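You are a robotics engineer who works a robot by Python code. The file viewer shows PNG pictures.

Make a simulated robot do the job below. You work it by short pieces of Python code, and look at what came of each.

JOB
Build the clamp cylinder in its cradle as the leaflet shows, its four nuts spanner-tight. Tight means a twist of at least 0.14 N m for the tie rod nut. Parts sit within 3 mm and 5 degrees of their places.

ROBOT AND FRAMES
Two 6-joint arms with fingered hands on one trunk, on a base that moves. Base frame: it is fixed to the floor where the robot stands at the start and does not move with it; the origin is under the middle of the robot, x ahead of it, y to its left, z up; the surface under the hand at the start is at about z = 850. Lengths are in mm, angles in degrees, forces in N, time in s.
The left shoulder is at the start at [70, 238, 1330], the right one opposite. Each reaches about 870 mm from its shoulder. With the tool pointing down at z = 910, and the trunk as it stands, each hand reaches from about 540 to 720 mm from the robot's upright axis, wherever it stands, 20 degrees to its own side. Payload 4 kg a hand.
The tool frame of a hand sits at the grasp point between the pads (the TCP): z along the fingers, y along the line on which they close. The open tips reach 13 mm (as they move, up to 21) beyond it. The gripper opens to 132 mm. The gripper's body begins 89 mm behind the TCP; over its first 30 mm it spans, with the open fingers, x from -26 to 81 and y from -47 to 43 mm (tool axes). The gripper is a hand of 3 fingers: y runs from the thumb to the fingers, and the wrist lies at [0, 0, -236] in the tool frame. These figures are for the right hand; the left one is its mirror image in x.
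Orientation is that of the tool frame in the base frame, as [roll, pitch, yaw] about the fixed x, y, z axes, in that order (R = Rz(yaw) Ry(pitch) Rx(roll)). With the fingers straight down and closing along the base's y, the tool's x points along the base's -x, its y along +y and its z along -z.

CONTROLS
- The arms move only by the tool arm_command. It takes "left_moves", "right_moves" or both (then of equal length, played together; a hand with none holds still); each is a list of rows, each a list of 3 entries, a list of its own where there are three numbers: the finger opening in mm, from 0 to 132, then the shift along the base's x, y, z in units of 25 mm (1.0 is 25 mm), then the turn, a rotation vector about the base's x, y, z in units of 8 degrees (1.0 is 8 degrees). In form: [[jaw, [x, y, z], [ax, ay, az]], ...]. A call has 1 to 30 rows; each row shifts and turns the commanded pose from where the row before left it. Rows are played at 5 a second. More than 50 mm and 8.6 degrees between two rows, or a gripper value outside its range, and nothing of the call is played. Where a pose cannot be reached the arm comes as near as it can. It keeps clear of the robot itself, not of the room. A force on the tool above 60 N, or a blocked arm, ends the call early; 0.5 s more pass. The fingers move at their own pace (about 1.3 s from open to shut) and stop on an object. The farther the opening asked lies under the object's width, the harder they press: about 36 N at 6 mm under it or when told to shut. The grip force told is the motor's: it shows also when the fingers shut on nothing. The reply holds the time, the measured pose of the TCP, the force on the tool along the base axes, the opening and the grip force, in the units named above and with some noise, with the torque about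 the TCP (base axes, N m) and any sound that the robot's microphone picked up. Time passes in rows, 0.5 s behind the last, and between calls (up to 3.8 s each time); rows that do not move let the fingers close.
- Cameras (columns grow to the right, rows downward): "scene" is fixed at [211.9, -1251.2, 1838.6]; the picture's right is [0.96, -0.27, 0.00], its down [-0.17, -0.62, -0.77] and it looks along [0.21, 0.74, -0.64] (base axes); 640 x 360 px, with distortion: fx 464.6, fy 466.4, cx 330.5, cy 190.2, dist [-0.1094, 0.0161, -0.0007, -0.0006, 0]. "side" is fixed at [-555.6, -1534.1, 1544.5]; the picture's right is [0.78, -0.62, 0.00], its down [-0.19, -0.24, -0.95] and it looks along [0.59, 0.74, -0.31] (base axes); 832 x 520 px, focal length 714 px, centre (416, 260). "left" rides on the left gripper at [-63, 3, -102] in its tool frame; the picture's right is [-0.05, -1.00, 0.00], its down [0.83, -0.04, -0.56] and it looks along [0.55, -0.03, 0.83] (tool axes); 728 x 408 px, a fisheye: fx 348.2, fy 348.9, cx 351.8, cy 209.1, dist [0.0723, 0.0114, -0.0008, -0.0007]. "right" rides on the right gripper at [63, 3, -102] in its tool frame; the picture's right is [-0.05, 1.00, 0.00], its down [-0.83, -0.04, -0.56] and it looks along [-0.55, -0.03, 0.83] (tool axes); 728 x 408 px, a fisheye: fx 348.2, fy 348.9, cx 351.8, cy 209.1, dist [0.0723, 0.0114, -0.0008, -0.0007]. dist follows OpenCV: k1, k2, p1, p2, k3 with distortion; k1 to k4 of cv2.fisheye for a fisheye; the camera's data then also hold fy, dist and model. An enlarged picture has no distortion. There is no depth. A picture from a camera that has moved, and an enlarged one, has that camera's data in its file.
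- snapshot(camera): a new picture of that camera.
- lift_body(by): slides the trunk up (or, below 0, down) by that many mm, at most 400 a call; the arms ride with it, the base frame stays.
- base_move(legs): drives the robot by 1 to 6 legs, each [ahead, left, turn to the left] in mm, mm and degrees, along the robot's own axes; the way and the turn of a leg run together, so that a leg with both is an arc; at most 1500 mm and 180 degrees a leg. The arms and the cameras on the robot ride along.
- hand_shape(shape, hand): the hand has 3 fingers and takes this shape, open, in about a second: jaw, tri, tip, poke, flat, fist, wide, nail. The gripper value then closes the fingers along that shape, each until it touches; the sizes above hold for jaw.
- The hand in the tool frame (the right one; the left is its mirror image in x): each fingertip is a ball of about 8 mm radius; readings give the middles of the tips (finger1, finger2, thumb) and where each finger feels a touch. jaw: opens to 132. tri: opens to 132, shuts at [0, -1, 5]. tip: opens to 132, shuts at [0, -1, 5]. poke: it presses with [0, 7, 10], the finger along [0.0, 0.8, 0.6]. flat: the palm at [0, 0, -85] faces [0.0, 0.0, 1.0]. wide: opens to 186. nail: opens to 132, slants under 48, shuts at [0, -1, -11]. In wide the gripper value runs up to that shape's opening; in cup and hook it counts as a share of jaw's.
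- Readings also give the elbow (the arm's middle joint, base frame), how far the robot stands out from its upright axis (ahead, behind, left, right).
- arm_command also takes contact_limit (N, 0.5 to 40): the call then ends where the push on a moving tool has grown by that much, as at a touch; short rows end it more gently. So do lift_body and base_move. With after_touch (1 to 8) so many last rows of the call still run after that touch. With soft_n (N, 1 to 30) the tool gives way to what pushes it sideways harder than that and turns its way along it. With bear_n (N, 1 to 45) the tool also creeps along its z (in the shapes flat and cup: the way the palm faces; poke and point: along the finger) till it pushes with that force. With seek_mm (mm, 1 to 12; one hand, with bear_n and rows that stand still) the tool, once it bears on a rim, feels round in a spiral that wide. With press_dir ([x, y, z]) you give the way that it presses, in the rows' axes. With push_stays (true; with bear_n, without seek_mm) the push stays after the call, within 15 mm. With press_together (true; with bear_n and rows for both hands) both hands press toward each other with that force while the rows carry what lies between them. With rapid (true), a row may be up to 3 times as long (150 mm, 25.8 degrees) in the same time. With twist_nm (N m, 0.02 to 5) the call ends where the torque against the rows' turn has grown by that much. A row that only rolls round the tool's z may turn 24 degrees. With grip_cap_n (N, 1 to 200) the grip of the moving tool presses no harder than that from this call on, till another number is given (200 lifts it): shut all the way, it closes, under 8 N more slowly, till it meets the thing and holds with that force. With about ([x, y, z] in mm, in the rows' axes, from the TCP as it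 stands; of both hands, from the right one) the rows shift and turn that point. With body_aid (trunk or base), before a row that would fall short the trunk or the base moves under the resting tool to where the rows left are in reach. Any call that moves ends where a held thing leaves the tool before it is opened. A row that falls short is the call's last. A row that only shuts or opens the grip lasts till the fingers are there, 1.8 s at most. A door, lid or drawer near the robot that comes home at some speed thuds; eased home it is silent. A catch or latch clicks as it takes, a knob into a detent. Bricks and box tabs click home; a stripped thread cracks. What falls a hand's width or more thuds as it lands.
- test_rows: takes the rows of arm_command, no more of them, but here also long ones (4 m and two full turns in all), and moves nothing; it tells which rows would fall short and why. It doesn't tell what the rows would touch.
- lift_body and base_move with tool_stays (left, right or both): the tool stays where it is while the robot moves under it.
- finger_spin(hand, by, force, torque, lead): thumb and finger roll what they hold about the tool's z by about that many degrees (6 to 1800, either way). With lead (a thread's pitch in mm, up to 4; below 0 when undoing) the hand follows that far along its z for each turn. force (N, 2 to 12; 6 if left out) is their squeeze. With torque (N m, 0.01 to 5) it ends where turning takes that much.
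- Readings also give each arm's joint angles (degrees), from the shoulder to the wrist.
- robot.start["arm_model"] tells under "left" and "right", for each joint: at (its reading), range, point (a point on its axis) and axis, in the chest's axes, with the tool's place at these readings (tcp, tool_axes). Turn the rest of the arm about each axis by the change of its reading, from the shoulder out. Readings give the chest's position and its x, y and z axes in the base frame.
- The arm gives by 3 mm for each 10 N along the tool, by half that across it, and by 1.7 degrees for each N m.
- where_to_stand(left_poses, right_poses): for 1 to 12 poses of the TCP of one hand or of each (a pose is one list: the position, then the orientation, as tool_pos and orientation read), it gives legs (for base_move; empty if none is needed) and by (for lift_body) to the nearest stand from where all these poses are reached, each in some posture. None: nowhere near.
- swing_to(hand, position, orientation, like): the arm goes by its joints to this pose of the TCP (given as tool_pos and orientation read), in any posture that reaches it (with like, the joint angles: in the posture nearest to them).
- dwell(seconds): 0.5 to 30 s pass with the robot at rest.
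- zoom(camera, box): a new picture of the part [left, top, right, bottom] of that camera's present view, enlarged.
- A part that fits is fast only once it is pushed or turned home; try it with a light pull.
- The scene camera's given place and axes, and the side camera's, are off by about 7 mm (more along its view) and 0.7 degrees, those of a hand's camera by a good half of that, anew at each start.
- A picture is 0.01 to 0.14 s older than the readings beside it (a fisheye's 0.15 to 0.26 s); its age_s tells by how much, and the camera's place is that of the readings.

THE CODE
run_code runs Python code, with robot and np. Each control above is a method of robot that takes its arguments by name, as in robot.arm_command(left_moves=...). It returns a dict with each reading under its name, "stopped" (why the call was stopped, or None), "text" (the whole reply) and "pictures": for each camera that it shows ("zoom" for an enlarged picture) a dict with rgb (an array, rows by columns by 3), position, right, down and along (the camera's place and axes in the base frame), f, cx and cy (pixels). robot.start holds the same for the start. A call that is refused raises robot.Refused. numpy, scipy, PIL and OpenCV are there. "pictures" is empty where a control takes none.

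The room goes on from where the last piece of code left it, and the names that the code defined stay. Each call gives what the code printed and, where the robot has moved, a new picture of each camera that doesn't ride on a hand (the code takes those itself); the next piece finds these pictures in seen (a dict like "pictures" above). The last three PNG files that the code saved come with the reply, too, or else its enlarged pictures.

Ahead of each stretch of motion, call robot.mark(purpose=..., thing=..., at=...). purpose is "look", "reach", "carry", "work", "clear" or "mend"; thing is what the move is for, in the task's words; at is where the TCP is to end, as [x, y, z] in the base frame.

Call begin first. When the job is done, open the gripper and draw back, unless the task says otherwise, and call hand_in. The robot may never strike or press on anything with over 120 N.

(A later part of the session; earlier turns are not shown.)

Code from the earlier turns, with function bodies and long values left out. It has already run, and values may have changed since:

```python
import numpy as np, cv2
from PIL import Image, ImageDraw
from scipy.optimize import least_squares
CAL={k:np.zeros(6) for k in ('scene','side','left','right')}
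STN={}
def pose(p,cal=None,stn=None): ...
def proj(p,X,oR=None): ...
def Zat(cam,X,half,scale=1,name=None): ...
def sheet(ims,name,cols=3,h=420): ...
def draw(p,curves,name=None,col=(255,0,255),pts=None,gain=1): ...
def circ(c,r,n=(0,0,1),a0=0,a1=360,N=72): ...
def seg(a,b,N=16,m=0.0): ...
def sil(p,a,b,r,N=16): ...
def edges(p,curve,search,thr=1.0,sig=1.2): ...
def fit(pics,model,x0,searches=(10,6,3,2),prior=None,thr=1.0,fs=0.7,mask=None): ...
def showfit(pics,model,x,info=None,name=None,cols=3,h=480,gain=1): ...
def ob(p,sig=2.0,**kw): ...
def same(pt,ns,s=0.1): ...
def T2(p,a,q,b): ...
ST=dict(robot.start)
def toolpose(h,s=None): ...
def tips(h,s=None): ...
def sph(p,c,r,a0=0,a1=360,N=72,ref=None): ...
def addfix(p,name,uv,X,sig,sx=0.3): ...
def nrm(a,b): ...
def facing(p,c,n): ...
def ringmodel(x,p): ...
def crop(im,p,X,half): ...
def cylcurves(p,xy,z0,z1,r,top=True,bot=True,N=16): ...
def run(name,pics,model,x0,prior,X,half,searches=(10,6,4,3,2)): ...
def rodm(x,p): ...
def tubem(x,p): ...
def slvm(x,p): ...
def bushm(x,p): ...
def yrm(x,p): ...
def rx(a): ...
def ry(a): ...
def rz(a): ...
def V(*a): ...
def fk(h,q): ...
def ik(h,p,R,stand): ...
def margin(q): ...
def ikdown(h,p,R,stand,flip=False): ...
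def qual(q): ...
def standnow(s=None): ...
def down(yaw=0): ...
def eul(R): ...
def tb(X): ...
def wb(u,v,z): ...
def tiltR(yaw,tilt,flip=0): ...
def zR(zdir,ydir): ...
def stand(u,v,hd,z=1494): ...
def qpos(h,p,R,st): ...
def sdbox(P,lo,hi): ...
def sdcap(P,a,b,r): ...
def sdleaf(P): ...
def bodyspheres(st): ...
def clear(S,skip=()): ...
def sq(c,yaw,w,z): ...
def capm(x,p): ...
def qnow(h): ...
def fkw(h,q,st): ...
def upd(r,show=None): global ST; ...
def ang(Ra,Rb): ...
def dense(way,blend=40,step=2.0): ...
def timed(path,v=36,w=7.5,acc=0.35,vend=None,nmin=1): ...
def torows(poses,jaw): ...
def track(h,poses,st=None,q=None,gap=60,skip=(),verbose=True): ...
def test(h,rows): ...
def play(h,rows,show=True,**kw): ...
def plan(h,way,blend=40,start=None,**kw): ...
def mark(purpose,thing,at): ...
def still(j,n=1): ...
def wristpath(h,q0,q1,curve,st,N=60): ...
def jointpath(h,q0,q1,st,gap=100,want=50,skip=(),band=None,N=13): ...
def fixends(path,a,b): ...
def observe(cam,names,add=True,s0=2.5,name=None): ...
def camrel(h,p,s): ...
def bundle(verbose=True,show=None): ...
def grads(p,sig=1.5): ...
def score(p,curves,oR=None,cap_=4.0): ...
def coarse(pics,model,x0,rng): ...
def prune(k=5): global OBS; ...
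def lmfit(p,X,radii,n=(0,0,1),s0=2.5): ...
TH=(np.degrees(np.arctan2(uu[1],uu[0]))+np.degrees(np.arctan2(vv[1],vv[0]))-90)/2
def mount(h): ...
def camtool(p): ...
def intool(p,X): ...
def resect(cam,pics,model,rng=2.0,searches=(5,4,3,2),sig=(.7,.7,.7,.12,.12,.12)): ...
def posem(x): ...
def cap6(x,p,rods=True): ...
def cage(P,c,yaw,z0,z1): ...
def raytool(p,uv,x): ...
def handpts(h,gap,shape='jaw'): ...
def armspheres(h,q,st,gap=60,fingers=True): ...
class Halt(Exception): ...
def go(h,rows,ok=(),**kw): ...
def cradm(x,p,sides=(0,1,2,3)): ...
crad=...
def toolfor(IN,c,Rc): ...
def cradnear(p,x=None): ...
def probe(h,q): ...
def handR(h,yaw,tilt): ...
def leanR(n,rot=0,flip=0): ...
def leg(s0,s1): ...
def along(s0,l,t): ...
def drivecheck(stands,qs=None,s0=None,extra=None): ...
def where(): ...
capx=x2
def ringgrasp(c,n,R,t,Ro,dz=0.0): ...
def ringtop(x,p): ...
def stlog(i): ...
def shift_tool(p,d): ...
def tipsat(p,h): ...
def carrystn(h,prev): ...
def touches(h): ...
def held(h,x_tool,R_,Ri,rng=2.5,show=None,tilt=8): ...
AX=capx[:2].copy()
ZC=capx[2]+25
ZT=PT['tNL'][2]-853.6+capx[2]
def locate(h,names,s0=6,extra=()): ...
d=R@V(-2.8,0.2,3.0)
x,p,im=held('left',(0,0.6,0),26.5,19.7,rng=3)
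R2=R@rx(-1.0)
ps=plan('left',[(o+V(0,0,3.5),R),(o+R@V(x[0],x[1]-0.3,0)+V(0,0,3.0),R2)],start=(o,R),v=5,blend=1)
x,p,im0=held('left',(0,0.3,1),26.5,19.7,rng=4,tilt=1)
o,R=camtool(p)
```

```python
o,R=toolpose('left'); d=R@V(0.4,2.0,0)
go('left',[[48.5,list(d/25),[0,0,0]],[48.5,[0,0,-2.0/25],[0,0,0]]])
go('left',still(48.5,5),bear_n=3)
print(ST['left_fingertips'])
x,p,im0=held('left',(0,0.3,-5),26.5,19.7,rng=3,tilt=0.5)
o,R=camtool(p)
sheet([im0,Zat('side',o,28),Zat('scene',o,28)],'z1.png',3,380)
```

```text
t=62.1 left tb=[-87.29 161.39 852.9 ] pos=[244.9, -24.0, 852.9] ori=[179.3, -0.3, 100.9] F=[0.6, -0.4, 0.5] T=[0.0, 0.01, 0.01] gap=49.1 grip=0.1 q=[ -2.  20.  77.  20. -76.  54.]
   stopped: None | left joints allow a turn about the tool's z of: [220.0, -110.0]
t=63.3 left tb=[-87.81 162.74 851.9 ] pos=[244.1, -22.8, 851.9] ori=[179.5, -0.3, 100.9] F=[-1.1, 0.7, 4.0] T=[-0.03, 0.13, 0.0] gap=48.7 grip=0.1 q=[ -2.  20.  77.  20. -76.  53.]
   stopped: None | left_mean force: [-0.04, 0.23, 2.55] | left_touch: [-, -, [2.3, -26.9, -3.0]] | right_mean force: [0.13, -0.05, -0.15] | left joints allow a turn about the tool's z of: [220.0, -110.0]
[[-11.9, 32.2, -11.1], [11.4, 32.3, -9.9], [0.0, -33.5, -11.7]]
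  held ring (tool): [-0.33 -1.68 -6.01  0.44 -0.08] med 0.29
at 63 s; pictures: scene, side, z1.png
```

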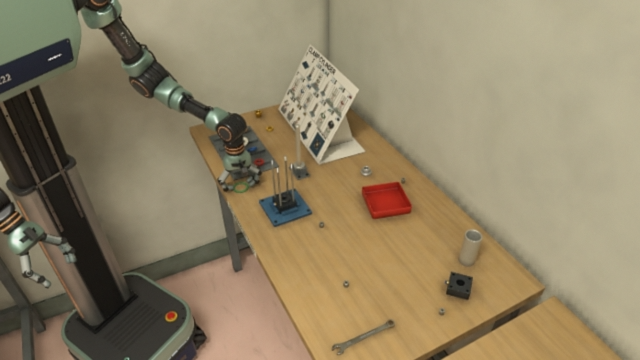

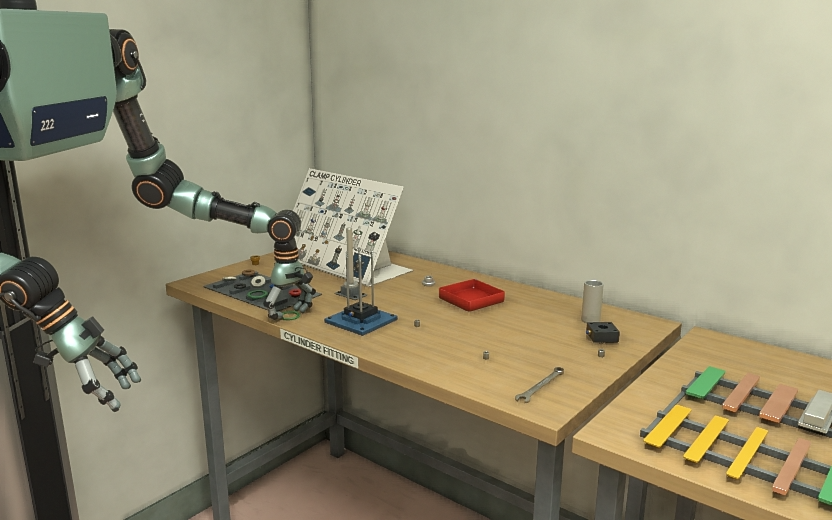

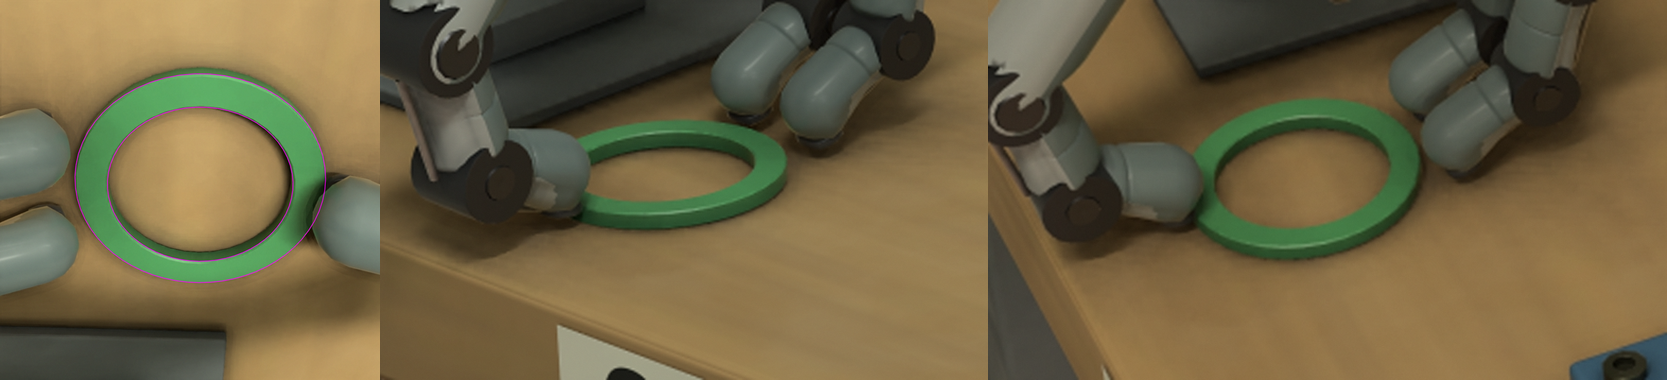

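```python
o,R=camtool(p); shift_tool(p,-R@V(1.4,0.3,2.8)); print(CAL['left'])
o,R=toolpose('left'); d=R@V(0.6,-2.2,0)
go('left',[[48.5,[0,0,3.0/25],[0,0,0]],[51.6,list(d/25),[0,0,0]],[51.6,[0,0,0],[0,0,0]]])
x,p,im0=held('left',(0.5,0.8,-0.5),26.5,19.7,rng=3,tilt=0.5); print(ST['left_fingertips'])
sheet([im0],'z1.png',3,380)
```

```text
[-0.58 -2.26  1.66 -0.03  0.38 -0.14]
t=64.1 left tb=[-89.75 164.6  853.3 ] pos=[241.8, -21.4, 853.3] ori=[179.4, -0.4, 100.9] F=[-0.5, -0.2, 0.7] T=[-0.02, 0.01, 0.02] gap=50.9 grip=0.0 q=[ -2.  20.  78.  20. -76.  54.]
   stopped: None | left joints allow a turn about the tool's z of: [220.0, -110.0]
  held ring (tool): [-0.06 -0.85 -2.19  0.62 -0.31] med 0.3
[[-12.3, 34.4, -9.4], [12.1, 33.7, -8.0], [0.5, -36.2, -7.7]]
at 64 s; pictures: scene, side, z1.png
```

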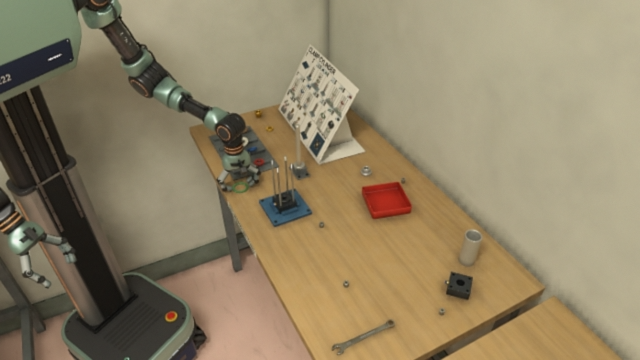

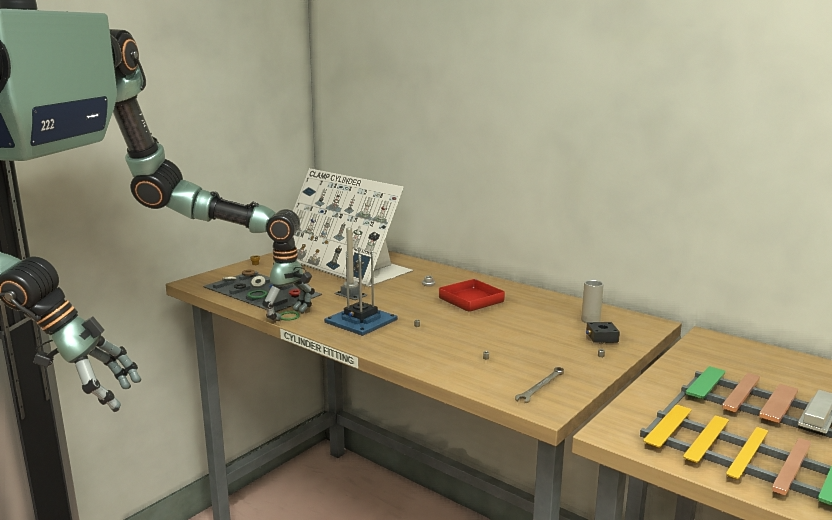

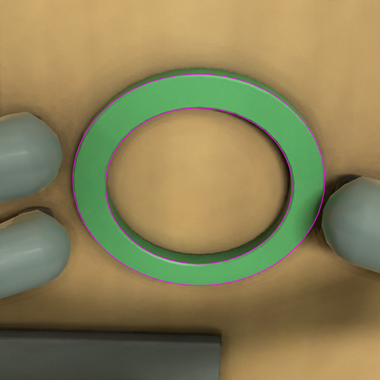

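```python
go('left',[[51.6,[0,0,-1.5/25],[0,0,0]],[48.0,[0,0,-2.8/25],[0,0,0]]])
go('left',still(48,4),bear_n=3)
print(ST['left_fingertips'])
x,p,im0=held('left',(0,0,-5.5),26.5,19.7,rng=3,tilt=0.5)
o,R=camtool(p)
sheet([im0,Zat('side',o,28),Zat('scene',o,28)],'z1.png',3,380)
```

```text
t=64.9 left tb=[-91.51 162.23 848.4 ] pos=[240.6, -24.1, 848.4] ori=[179.4, -0.3, 100.8] F=[-0.3, 0.0, 0.8] T=[0.01, 0.01, 0.02] gap=49.8 grip=5.2 q=[ -2.  20.  77.  20. -76.  54.]
   stopped: None | left joints allow a turn about the tool's z of: [220.0, -110.0]
t=65.9 left tb=[-91.8  162.29 848.3 ] pos=[240.3, -24.1, 848.3] ori=[179.3, -0.3, 100.8] F=[-0.3, 0.0, 3.4] T=[-0.01, 0.0, 0.0] gap=42.9 grip=1.5 q=[ -2.  20.  77.  20. -76.  54.]
   stopped: None | left_mean force: [-0.02, 0.58, 2.54] | left_touch: [[-6.8, 26.2, -2.8], [7.5, 26.2, -3.9], [2.8, -25.6, -4.0]] | right_mean force: [0.21, -0.11, -0.01] | left joints allow a turn about the tool's z of: [220.0, -110.0]
[[-11.8, 30.5, -11.5], [11.8, 30.0, -10.2], [1.0, -31.2, -11.8]]
  held ring (tool): [ 1.11  0.61 -5.77  0.86 -0.13] med 0.23
at 66 s; pictures: scene, side, z1.png
```

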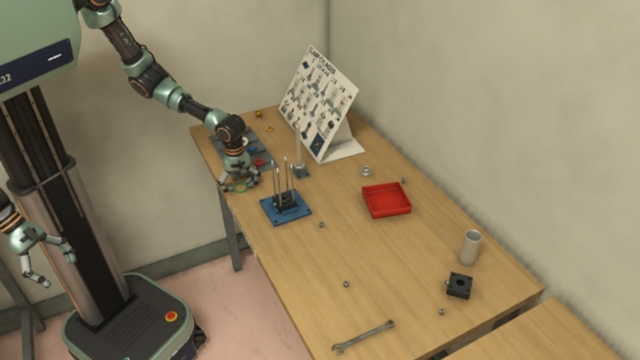

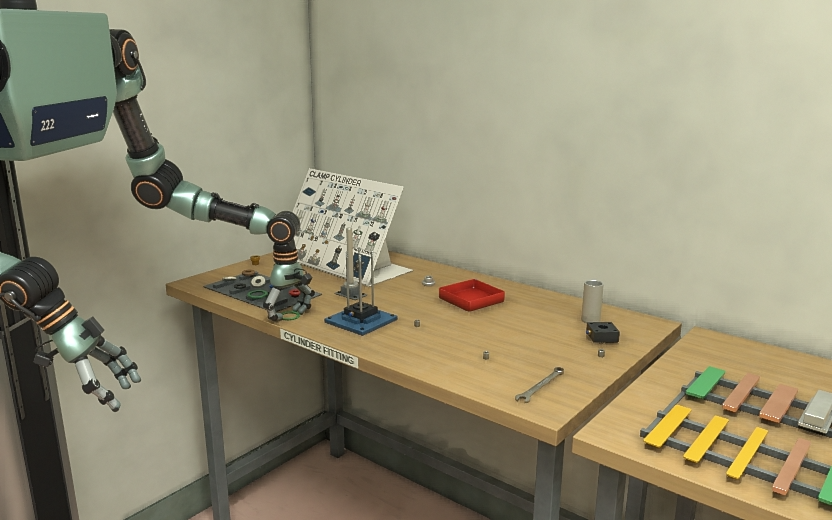

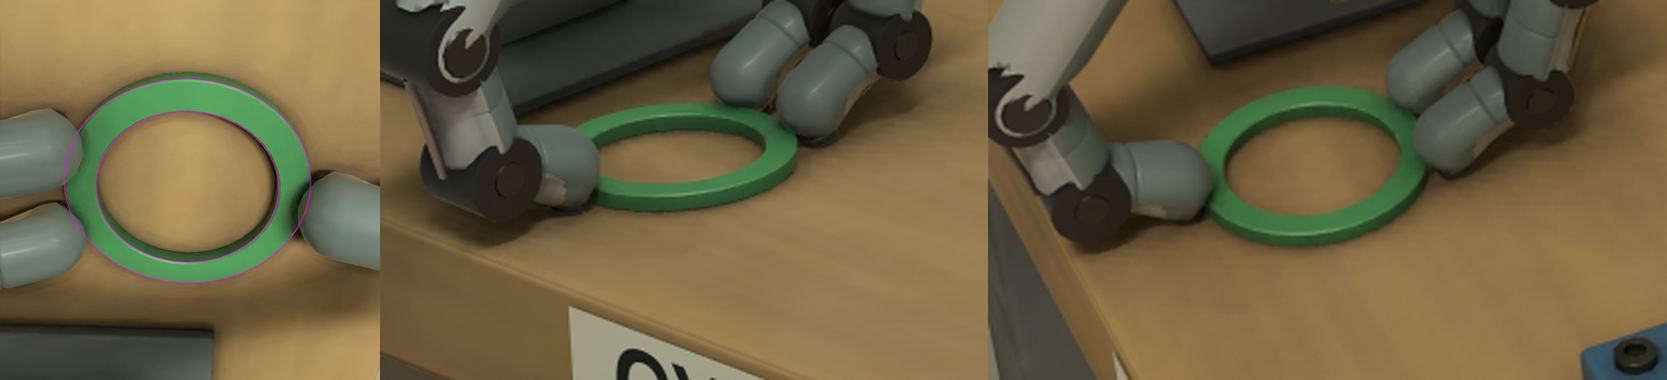

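```python
go('left',still(30,3),bear_n=3,grip_cap_n=5)
print(ST['left_fingertips'])
go('left',[[30.0,[0,0,6/25],[0,0,0]]]*2+still(30,2))
print(ST['left_fingertips'])
x,p,im0=held('left',(1,0.6,-6.5),26.5,19.7,rng=3)
o,R=camtool(p)
sheet([im0,Zat('side',o+V(0,0,5),28),Zat('scene',o+V(0,0,5),28)],'z1.png',3,380)
```

```text
t=66.7 left tb=[-91.9  162.31 848.3 ] pos=[240.2, -24.1, 848.3] ori=[179.3, -0.3, 100.8] F=[0.6, -0.2, 3.8] T=[-0.02, 0.03, 0.04] gap=42.8 grip=5.2 q=[ -2.  20.  77.  20. -76.  54.]
   stopped: None | left_mean force: [0.25, 0.47, 2.9] | left_touch: [[-7.4, 25.6, -2.7], [7.6, 26.2, -2.2], [2.9, -25.4, -4.5]] | right_mean force: [-0.18, -0.04, 0.1] | left joints allow a turn about the tool's z of: [220.0, -110.0]
[[-11.8, 30.5, -11.5], [11.8, 30.0, -10.2], [1.0, -31.2, -11.8]]
t=67.6 left tb=[-89.39 161.14 858.7 ] pos=[242.9, -24.7, 858.7] ori=[179.3, -0.4, 100.8] F=[0.5, 0.4, -0.7] T=[0.03, 0.01, -0.02] gap=42.3 grip=5.1 q=[ -2.  20.  79.  20. -77.  54.]
   stopped: None | left_mean force: [0.1, 0.08, 0.22] | left_touch: [[-6.6, 25.3, -3.3], [8.3, 26.2, -3.2], [2.7, -25.2, -3.2]] | right_mean force: [-0.23, 0.03, 0.17] | left joints allow a turn about the tool's z of: [220.0, -110.0]
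[[-11.8, 30.5, -11.5], [11.8, 30.0, -10.2], [-0.3, -31.1, -11.6]]
  held ring (tool): [ 1.14  0.77 -5.18  0.3   0.16] med 0.25
at 68 s; pictures: scene, side, z1.png
```

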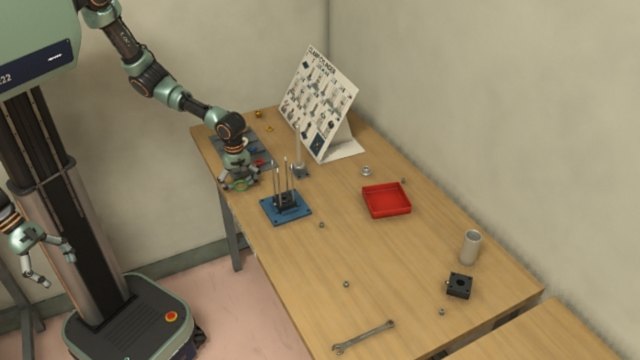

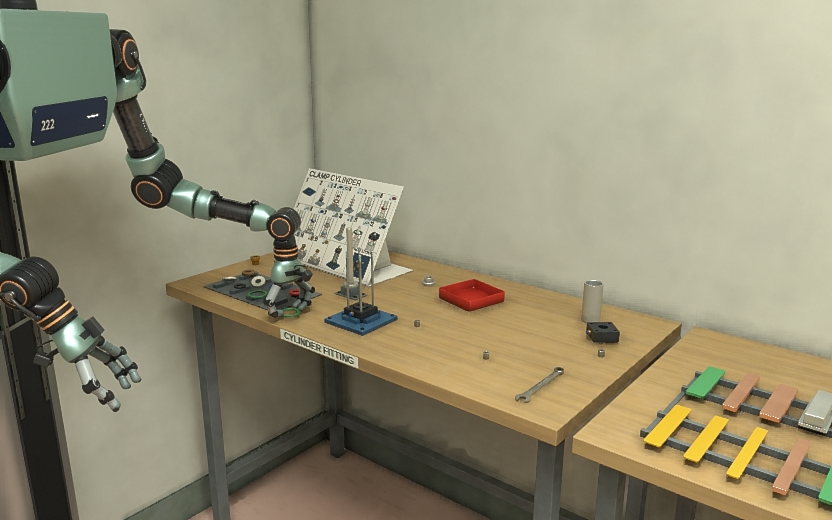

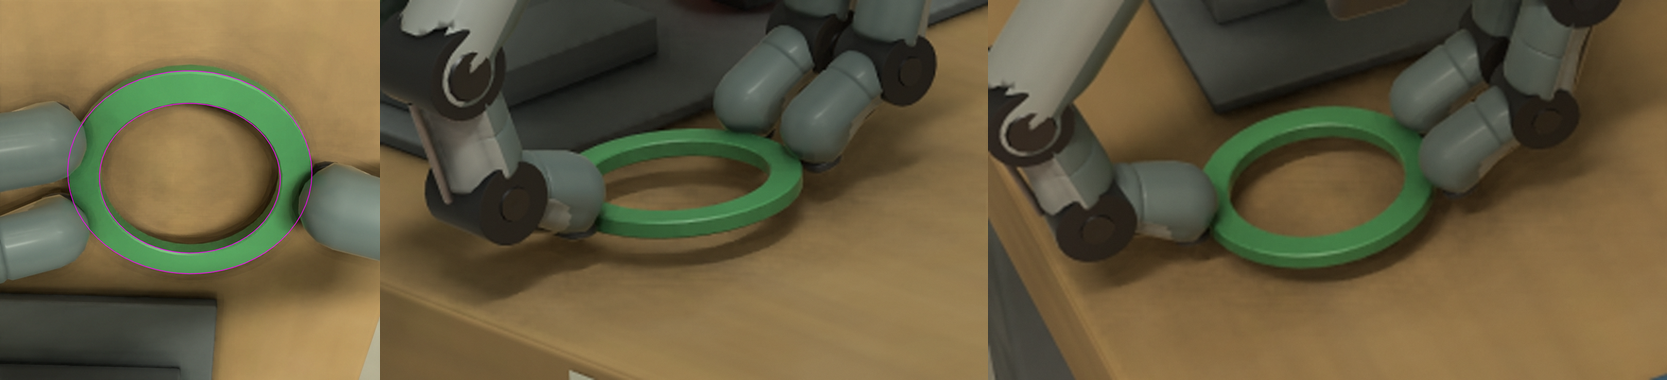

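```python
upd(robot.dwell(seconds=2),['left'])
x,p,im0=held('left',x[:3],26.5,19.7,rng=1)
```

```text
t=69.6 left tb=[-89.31 161.02 858.6 ] pos=[243.0, -24.8, 858.6] ori=[179.3, -0.4, 100.9] F=[0.8, 1.0, -0.6] T=[0.01, 0.01, -0.03] gap=42.3 grip=4.9 q=[ -2.  20.  79.  20. -77.  54.]
   stopped: None | left_mean force: [0.11, -0.06, -0.18] | left_touch: [[-7.1, 26.6, -3.2], [7.8, 26.6, -2.9], [2.4, -25.5, -3.0]] | right_mean force: [-0.1, 0.11, 0.03]
  held ring (tool): [ 1.12  0.78 -5.22  0.32  0.12] med 0.2
at 70 s; pictures: scene, side, 400_zoom.png
```

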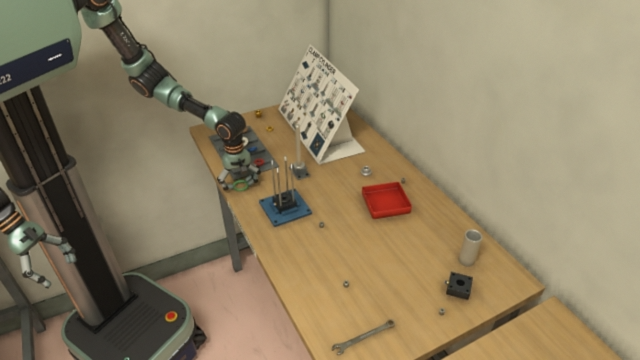

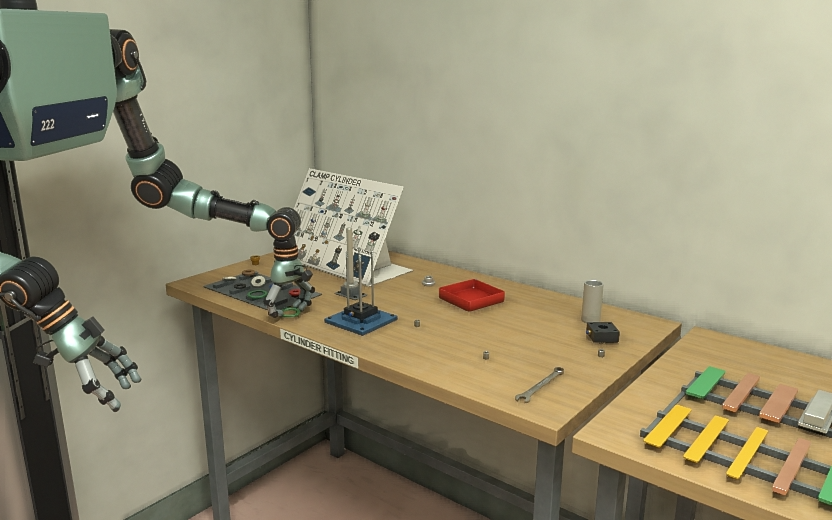

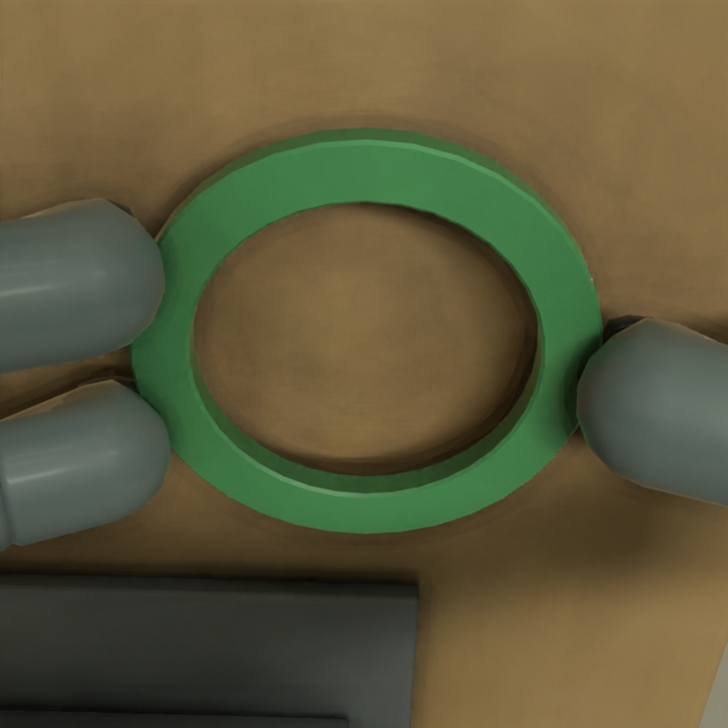

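```python
HIN=x.copy()
o,R=camtool(p); RG=tiltR(-90,0,0)
goal=V(*AX,ZT+12)-RG@V(HIN[0],HIN[1],0)
ps=plan('left',[(o+V(0,0,70),R),(goal+rz(TH)@V(-40,65,14),RG),(goal,RG)],start=(o,R),blend=[55,35],v=30,acc=0.25); track('left',ps)
mark('carry','green gasket',V(*AX,958))
go('left',torows(ps,30))
def cagem(p,z0=60,z1=150):
    c,R=posem(capx); cv=[]
    for a,b in((-1,-1),(1,-1),(1,1),(-1,1)): cv+=sil(p,c+R@V(a*21.5,b*21.5,z0),c+R@V(a*21.5,b*21.5,z1),2.73,16)
    return cv
P=[Zat('left',V(*AX,ZT-15),50,1),Zat('left',V(*AX,900),50,1)]
sheet([draw(q,cap6(capx,q),gain=1.2) for q in P],'z1.png',2,600)
```

```text
14 rows; q min [  -4.   17.   66.   14. -107.   53.] max [ 33.  26.  94.  25. -77.  60.] end [  33.   17.   66.   14. -101.   53.] margin 7.8 max step 7.1 clear (6, 'cage/finger')
t=73.0 left tb=[  -4.76   -0.41 1050.5 ] pos=[360.5, -164.1, 1050.5] ori=[179.9, 0.0, 102.5] F=[1.3, -0.8, 1.0] T=[-0.02, -0.01, -0.01] gap=42.7 grip=5.0 q=[  32.   17.   69.   15. -102.   53.]
   stopped: None | left_touch: [[-7.2, 26.2, -3.0], [8.4, 26.7, -3.1], [3.9, -24.9, -3.2]] | left joints allow a turn about the tool's z of: [220.0, -120.0]
at 73 s; pictures: scene, side, z1.png
```

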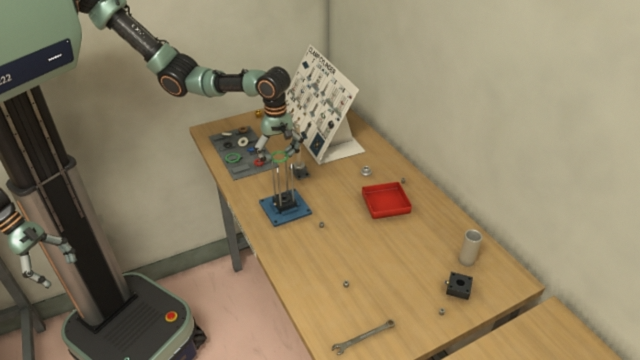

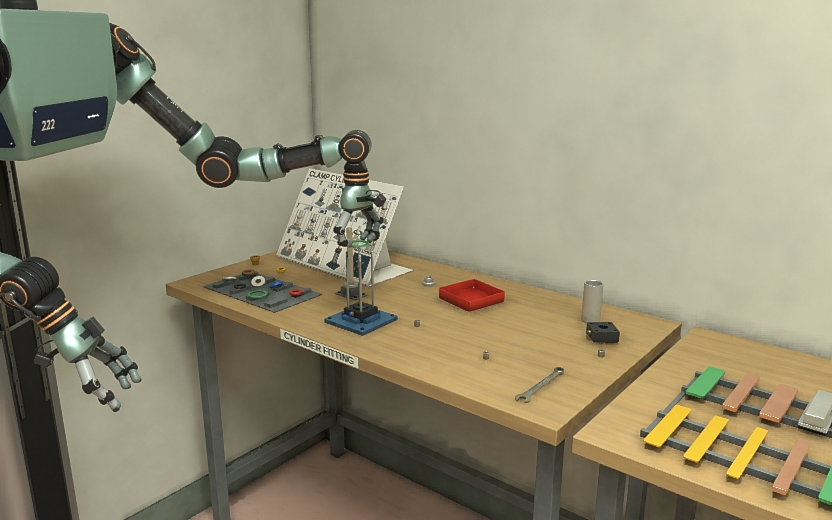

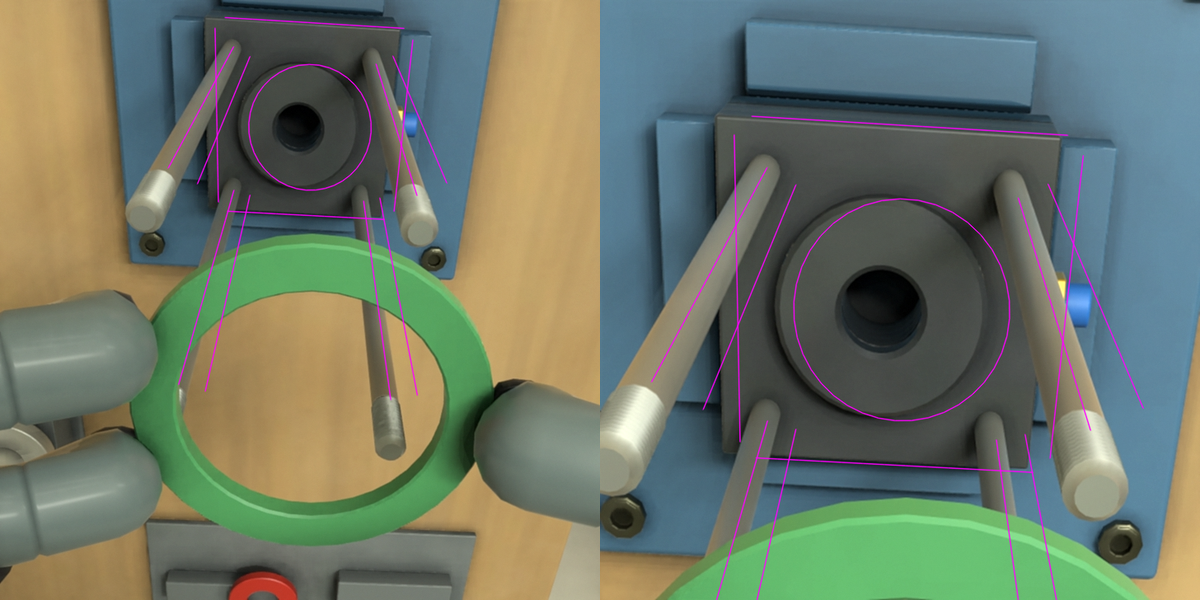

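```python
lib14=r'''
def resect(cam,pics,model,rng=2.0,searches=(5,4,3,2),sig=(2,2,2,.35,.35,.35),rz_=0):
    key=(cam,pics[0]['st']); s=STN.get(key,np.zeros(6)).copy()
    if rng:
        cv=[model(p) for p in pics]
        def sc(s): STN[key]=s; return sum(score(p,c) for p,c in zip(pics,cv))
        st_=0.5 if rng>3 else 0.33
        s=max((s+V(a,b,c,0,0,0) for a in np.arange(-rng,rng+.01,st_) for b in np.arange(-rng,rng+.01,st_) for c in(np.arange(-rz_,rz_+.01,1.5) if rz_ else [0])),key=sc)
        for step in(V(.3,.3,.8,.15,.15,.3),V(.15,.15,.4,.07,.07,.15)):
            b=sc(s)
            for it in range(25):
                cand=[s+sg*step*np.eye(6)[k] for k in range(6) for sg in(1,-1)]+[s+sg*V(.4,0,0,0,-.17,0) for sg in(1,-1)]+[s+sg*V(0,.4,0,.17,0,0) for sg in(1,-1)]
                v=[sc(c) for c in cand]
                if max(v)<=b: break
                b=max(v); s=cand[int(np.argmax(v))]
    STN[key]=s
    for se in searches:
        M=[]
        for p in pics:
            cv=model(p); e=[edges(p,c,se) for c in cv]; m,n,ok=(np.concatenate([q[i] for q in e]) for i in range(3)); M.append((np.concatenate(cv)[ok],m[ok],n[ok]))
        def res(x):
            return np.concatenate([((proj(p,X,pose(p,None,{key:x}))-m)*n).sum(1) for p,(X,m,n) in zip(pics,M)]+[2*x/np.array(sig)])
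        sol=least_squares(res,STN[key],loss='cauchy',f_scale=max(.7,se/5)); STN[key]=sol.x
    print('  station',STN[key],'med',round(float(np.median(np.abs(sol.fun))),2))
def rodxy(k,z):
    a,b={'NR':(-1,-1),'FR':(1,-1),'FL':(1,1),'NL':(-1,1)}[k]; return V(*AX,z)+rz(capx[5])@V(a*21.5,b*21.5,0)
CORN=('NR','FR','FL','NL')
def cagem(p,zlo=None,top=True,body=True):
    cv=[]; zlo=zlo or ZC+5
    for k in CORN:
        cv+=sil(p,rodxy(k,zlo),rodxy(k,ZT-20),2.73,16)
        if top: cv.append(circ(rodxy(k,ZT),1.75,N=14))
    if body:
        T=sq(AX,capx[5],59.8,ZC); cv+=[seg(T[i],T[(i+1)%4],14,.05) for i in range(4)]
    return cv
def cradtop(p): return cradm(crad,p)
def report(p):
    o,R=camtool(p); h=p['cam']; print('  tool by camera tb',tb(o),np.round(eul(rz(-TH)@R),2),'reading tb',tb(ST[h+'_tool_pos'])); return o,R
'''
exec(lib14); open('lib.py','a').write(lib14)
resect('left',P,lambda p:cagem(p)+[circ(V(*AX,ZC+5.6),19.28,N=40)],rng=6,rz_=3)
o,R=report(P[0]); x,p,im=held('left',HIN[:3],26.5,19.7,rng=1); c=o+R@x[:3]; print('ring off axis (bench)',tb(c)-tb(V(*AX,ZT)))
sheet([draw(q,cagem(q),gain=1.2) for q in P],'z1.png',2,600)
```

```text
station [ 3.93  1.02 -3.42 -0.13  0.   -0.11] med 0.45
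  tool by camera tb [  -6.52   -1.91 1053.01] [179.84  -0.1   90.09] reading tb [  -4.76   -0.41 1050.5 ]
  held ring (tool): [ 1.15  0.87 -5.06  0.3  -0.07] med 0.24
ring off axis (bench) [-5.69 -1.34 21.24]
at 73 s; pictures: z1.png
```

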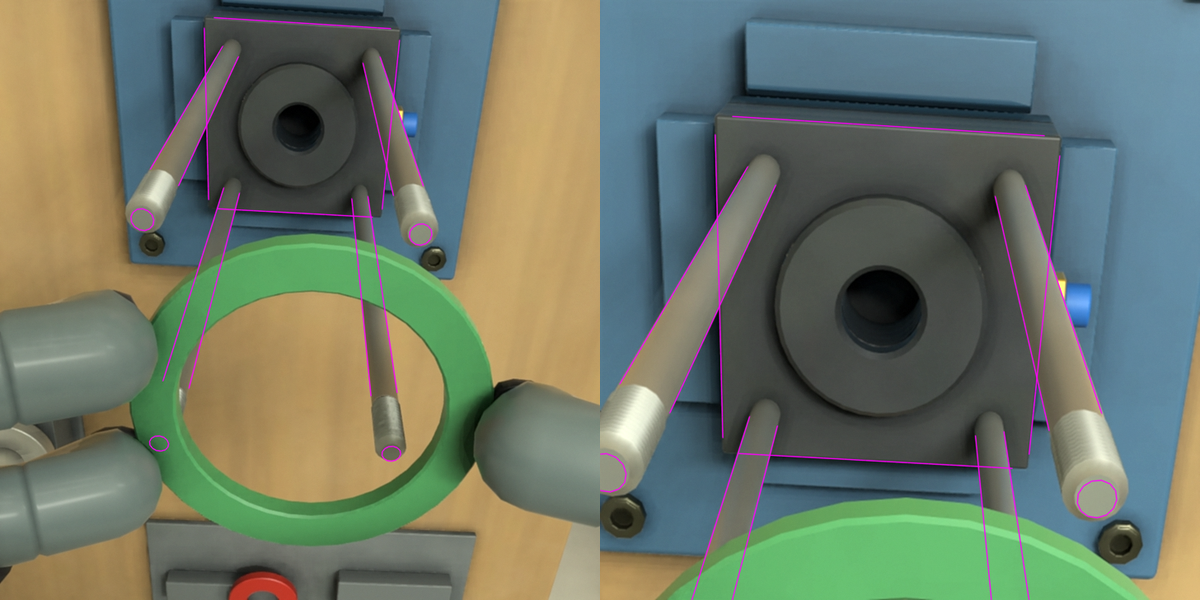

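```python
def atcage(h,prev,rng=3.5,model=None,zs=None):
    carrystn(h,prev); P=[Zat(h,V(*AX,z),50,1) for z in(zs or(ZT-15,900))]
    resect(h,P,model or cagem,rng=rng,rz_=1.5); return P
def nudge(h,d,jaw,v=12,R2=None,**kw):
    o,R=toolpose(h); return go(h,torows(plan(h,[(o+np.asarray(d,float),R if R2 is None else R2@R)],v=v,acc=0.4),jaw),**kw)
nudge('left',V(*AX,ZT+7)-c,30)
P=atcage('left',P[0]); o,R=report(P[0]); c=o+R@HIN[:3]; print('ring off axis (bench)',tb(c)-tb(V(*AX,ZT)))
sheet([draw(P[0],cagem(P[0]),gain=1.2),Zat('side',V(*AX,ZT),35)],'z1.png',2,450)
```

```text
t=74.1 left tb=[   2.83    0.57 1035.5 ] pos=[367.7, -161.5, 1035.5] ori=[180.0, 0.0, 102.5] F=[-1.8, 0.5, 0.4] T=[0.02, -0.02, 0.01] gap=42.7 grip=4.9 q=[ 33.  17.  65.  15. -99.  52.]
   stopped: None | left_touch: [[-7.1, 26.6, -2.8], [8.1, 26.4, -2.4], [3.8, -25.3, -2.6]] | left joints allow a turn about the tool's z of: [220.0, -120.0]
  station [ 4.46  1.3  -3.17 -0.03  0.01 -0.23] med 0.51
  tool by camera tb [   0.42   -0.63 1037.95] [179.83  -0.01  90.12] reading tb [   2.83    0.57 1035.5 ]
ring off axis (bench) [ 1.17 -0.07  6.35]
at 74 s; pictures: scene, side, z1.png
```

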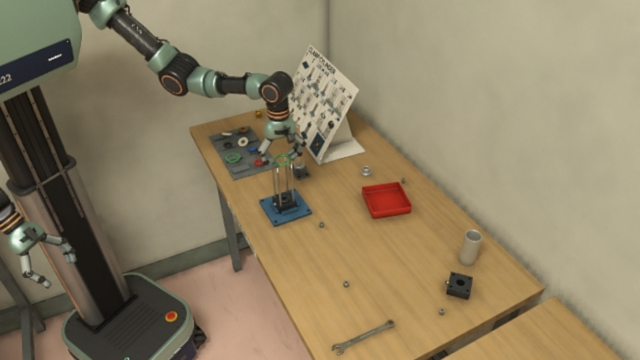

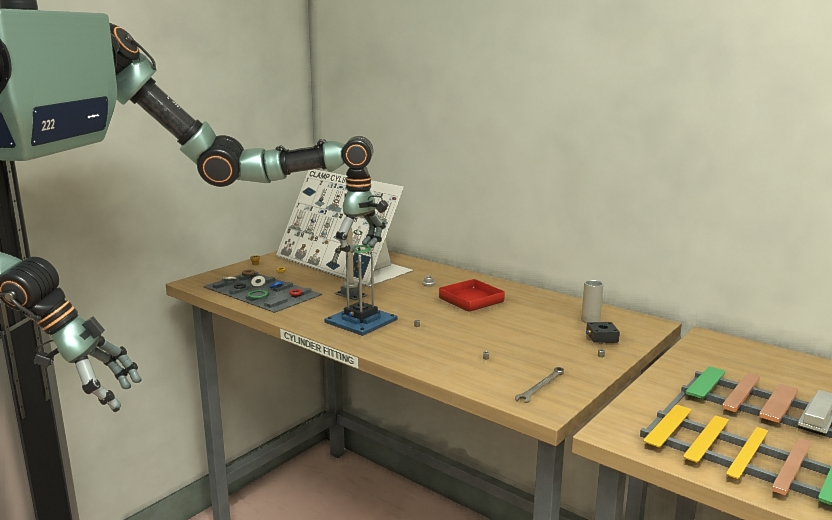

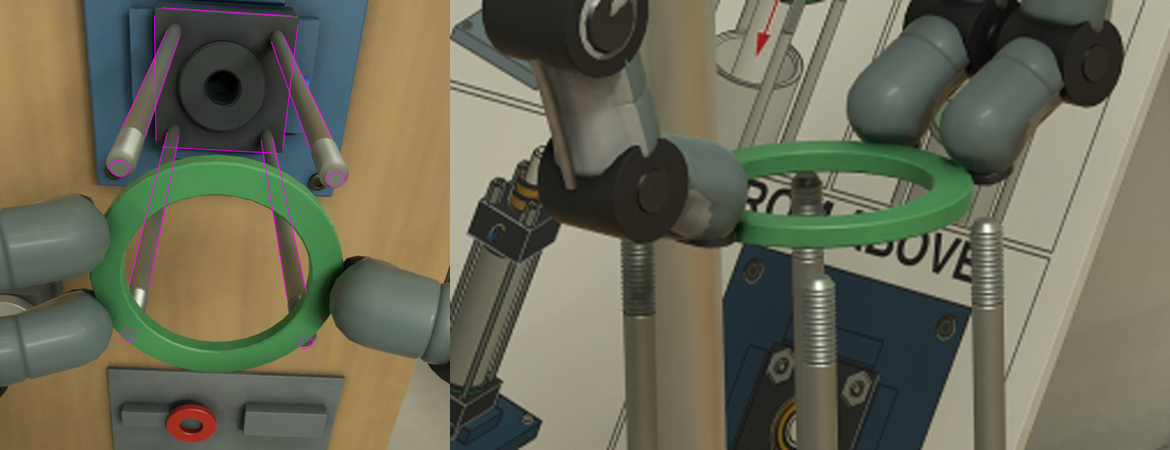

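```python
upd(robot.dwell(seconds=0.5),['left'])
P=atcage('left',P[0],rng=1.5); o,R=report(P[0]); c=o+R@HIN[:3]; print('ring off axis (bench)',tb(c)-tb(V(*AX,ZT)),P[0]['age_s'])
Image.fromarray(draw(P[0],cagem(P[0]),gain=1.2)).resize((400,400)).save('z1.png')
```

```text
t=74.6 left tb=[   2.95    0.64 1035.6 ] pos=[367.8, -161.4, 1035.6] ori=[179.9, 0.0, 102.5] F=[-0.3, 0.0, 0.6] T=[-0.03, 0.01, 0.02] gap=42.7 grip=5.2 q=[ 33.  17.  65.  15. -99.  52.]
   stopped: None | left_mean force: [0.11, 0.15, 0.24] | left_touch: [[-7.6, 26.2, -3.1], [7.5, 25.9, -3.1], [3.6, -25.2, -3.0]] | right_mean force: [-0.15, -0.16, 0.16]
  station [ 3.5   1.36 -3.53 -0.   -0.01 -0.22] med 0.46
  tool by camera tb [   1.59   -0.81 1038.35] [179.77   0.02  90.12] reading tb [   2.95    0.64 1035.6 ]
ring off axis (bench) [ 2.33 -0.25  6.74] 0.232
at 75 s; pictures: scene, side, z1.png
```

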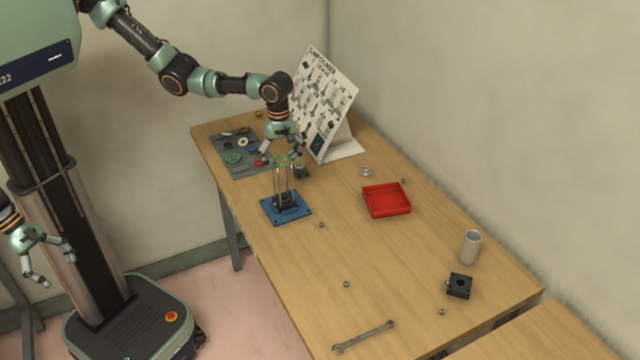

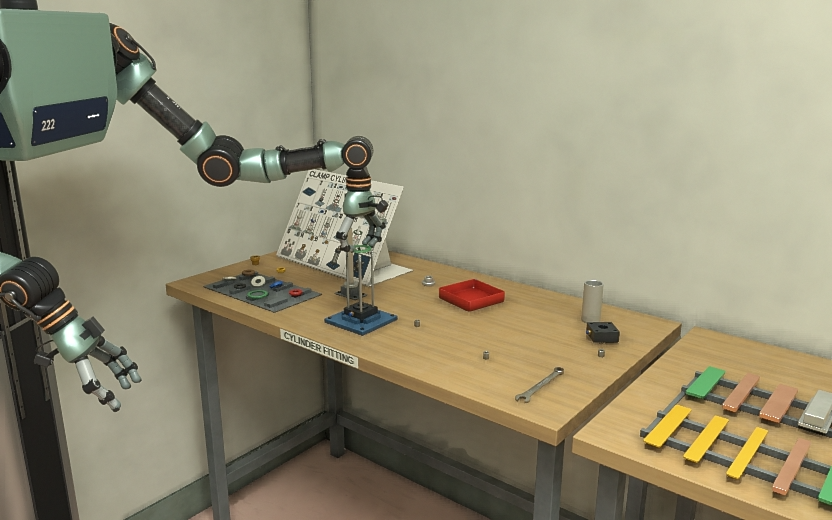

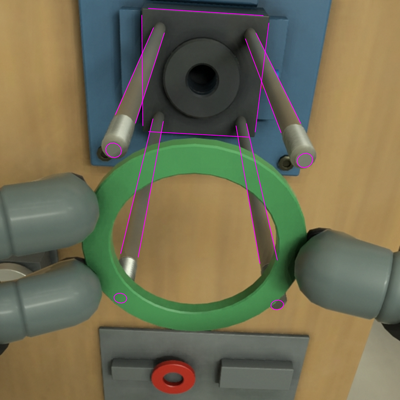

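```python
def nudge(h,d,jaw,v=12,R2=None,settle=2,**kw):
    o,R=toolpose(h); return go(h,torows(plan(h,[(o+np.asarray(d,float),R if R2 is None else R2@R)],v=v,acc=0.4),jaw)+still(jaw,settle),**kw)
d=V(*AX,ZT+6)-c; nudge('left',d,30)
P=atcage('left',P[0],rng=2.5); o,R=report(P[0]); c=o+R@HIN[:3]; e=tb(c)-tb(V(*AX,ZT)); print('ring off axis (bench)',e)
if np.hypot(*e[:2])<0.9:
    nudge('left',V(*AX,ZT-14)-c,30,v=5)
    P=atcage('left',P[0],rng=2); o,R=report(P[0]); x,p,im=held('left',HIN[:3],26.5,19.7,rng=1); c=o+R@x[:3]; e=tb(c)-tb(V(*AX,ZT)); print('ring off axis (bench)',e)
sheet([draw(P[0],cagem(P[0]),gain=1.2),Zat('side',V(*AX,ZT-10),35)],'z1.png',2,450)
```

```text
t=75.3 left tb=[   0.26    1.44 1034.5 ] pos=[365.0, -161.2, 1034.5] ori=[179.9, 0.0, 102.5] F=[-0.2, -0.7, 0.9] T=[0.0, -0.02, 0.0] gap=42.7 grip=5.0 q=[ 32.  17.  66.  14. -99.  52.]
   stopped: None | left_mean force: [0.1, 0.54, -0.15] | left_touch: [[-7.4, 26.3, -2.4], [8.9, 26.6, -2.9], [4.5, -25.0, -2.5]] | right_mean force: [-0.09, 0.46, 0.31] | left joints allow a turn about the tool's z of: [220.0, -120.0]
  station [ 2.63  0.21 -3.84  0.08 -0.02 -0.17] med 0.49
  tool by camera tb [  -1.54   -0.43 1037.24] [179.74   0.05  90.16] reading tb [   0.26    1.44 1034.5 ]
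ring off axis (bench) [-0.8   0.13  5.64]
t=77.0 left tb=[   2.42    0.56 1016.9 ] pos=[367.3, -161.6, 1016.9] ori=[179.9, 0.0, 102.5] F=[-0.7, -0.6, -0.6] T=[0.01, 0.01, 0.0] gap=42.7 grip=5.3 q=[ 33.  17.  62.  14. -96.  52.]
   stopped: None | left_mean force: [-0.06, 0.35, -0.17] | left_touch: [[-6.3, 25.4, -3.2], [8.5, 25.9, -3.0], [3.9, -25.5, -3.2]] | right_mean force: [-0.08, -0.42, -0.13] | left joints allow a turn about the tool's z of: [220.0, -120.0]
  station [ 4.96  0.92 -4.12  0.17 -0.05 -0.21] med 0.39
  tool by camera tb [   0.22   -1.1  1019.25] [179.77   0.15  90.13] reading tb [   2.42    0.56 1016.9 ]
  held ring (tool): [ 1.17  0.87 -5.01  0.37 -0.04] med 0.3
ring off axis (bench) [  1.06  -0.48 -12.56]
at 77 s; pictures: scene, side, z1.png
```

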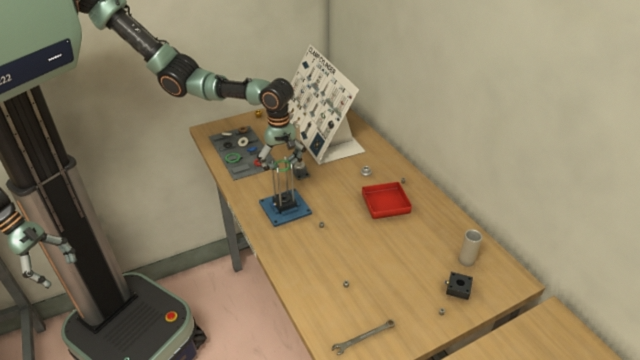

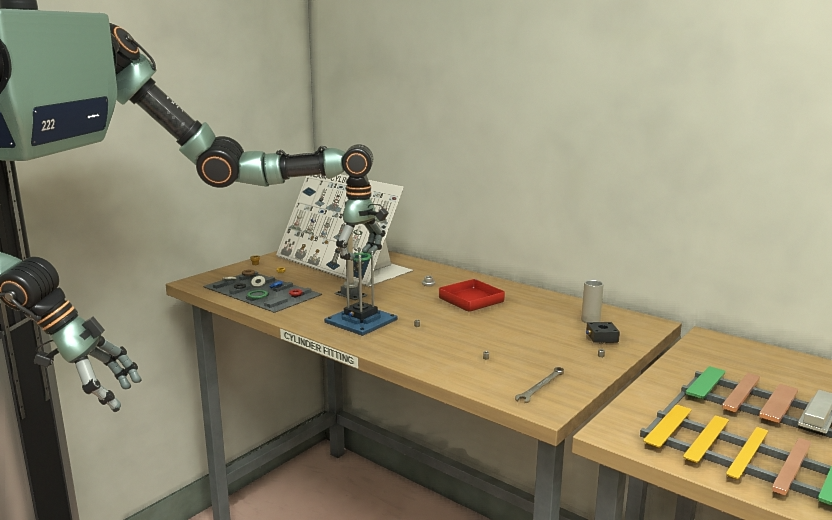

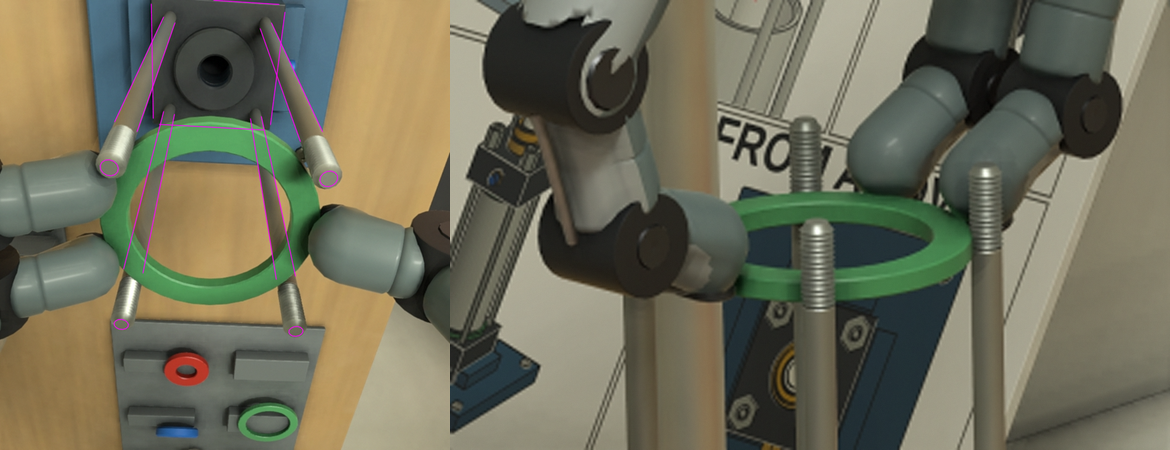

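```python
d=V(*AX,0)-V(*c[:2],0); d*=0.6; d[2]=-55
o_,R_=toolpose('left')
rows=torows(plan('left',[(o_+d*V(1,1,0.15),R_),(o_+d,R_)],v=8,blend=3),30)+still(30,2)
go('left',rows,contact_limit=3)
P=atcage('left',P[0],rng=2,zs=(950,)); o,R=report(P[0]); x,p,im=held('left',HIN[:3],26.5,19.7,rng=1); c=o+R@x[:3]; e=tb(c)-tb(V(*AX,ZC)); print('ring off axis (bench)',e)
sheet([draw(P[0],cagem(P[0]),gain=1.2),Zat('side',V(*AX,970),95)],'z1.png',2,500)
```

```text
t=80.0 left tb=[  0.26   1.44 960.3 ] pos=[365.0, -161.2, 960.3] ori=[179.9, 0.0, 102.5] F=[0.8, 0.0, -0.2] T=[-0.05, -0.02, -0.01] gap=42.7 grip=5.1 q=[ 33.  15.  51.  12. -86.  50.]
   stopped: None | left_mean force: [-0.49, 0.29, 0.0] | left_touch: [[-7.3, 26.3, -3.4], [7.5, 25.5, -2.8], [4.2, -25.1, -3.1]] | right_mean force: [-0.04, -0.04, -0.13] | left joints allow a turn about the tool's z of: [220.0, -120.0]
  station [ 4.22  0.94 -2.45  0.06 -0.06 -0.26] med 0.43
  tool by camera tb [ -2.13  -0.52 962.97] [179.76   0.07  90.09] reading tb [  0.26   1.44 960.3 ]
  held ring (tool): [ 1.1   0.81 -5.1   0.29 -0.17] med 0.23
ring off axis (bench) [-1.35  0.02 76.91]
at 80 s; pictures: scene, side, z1.png
```

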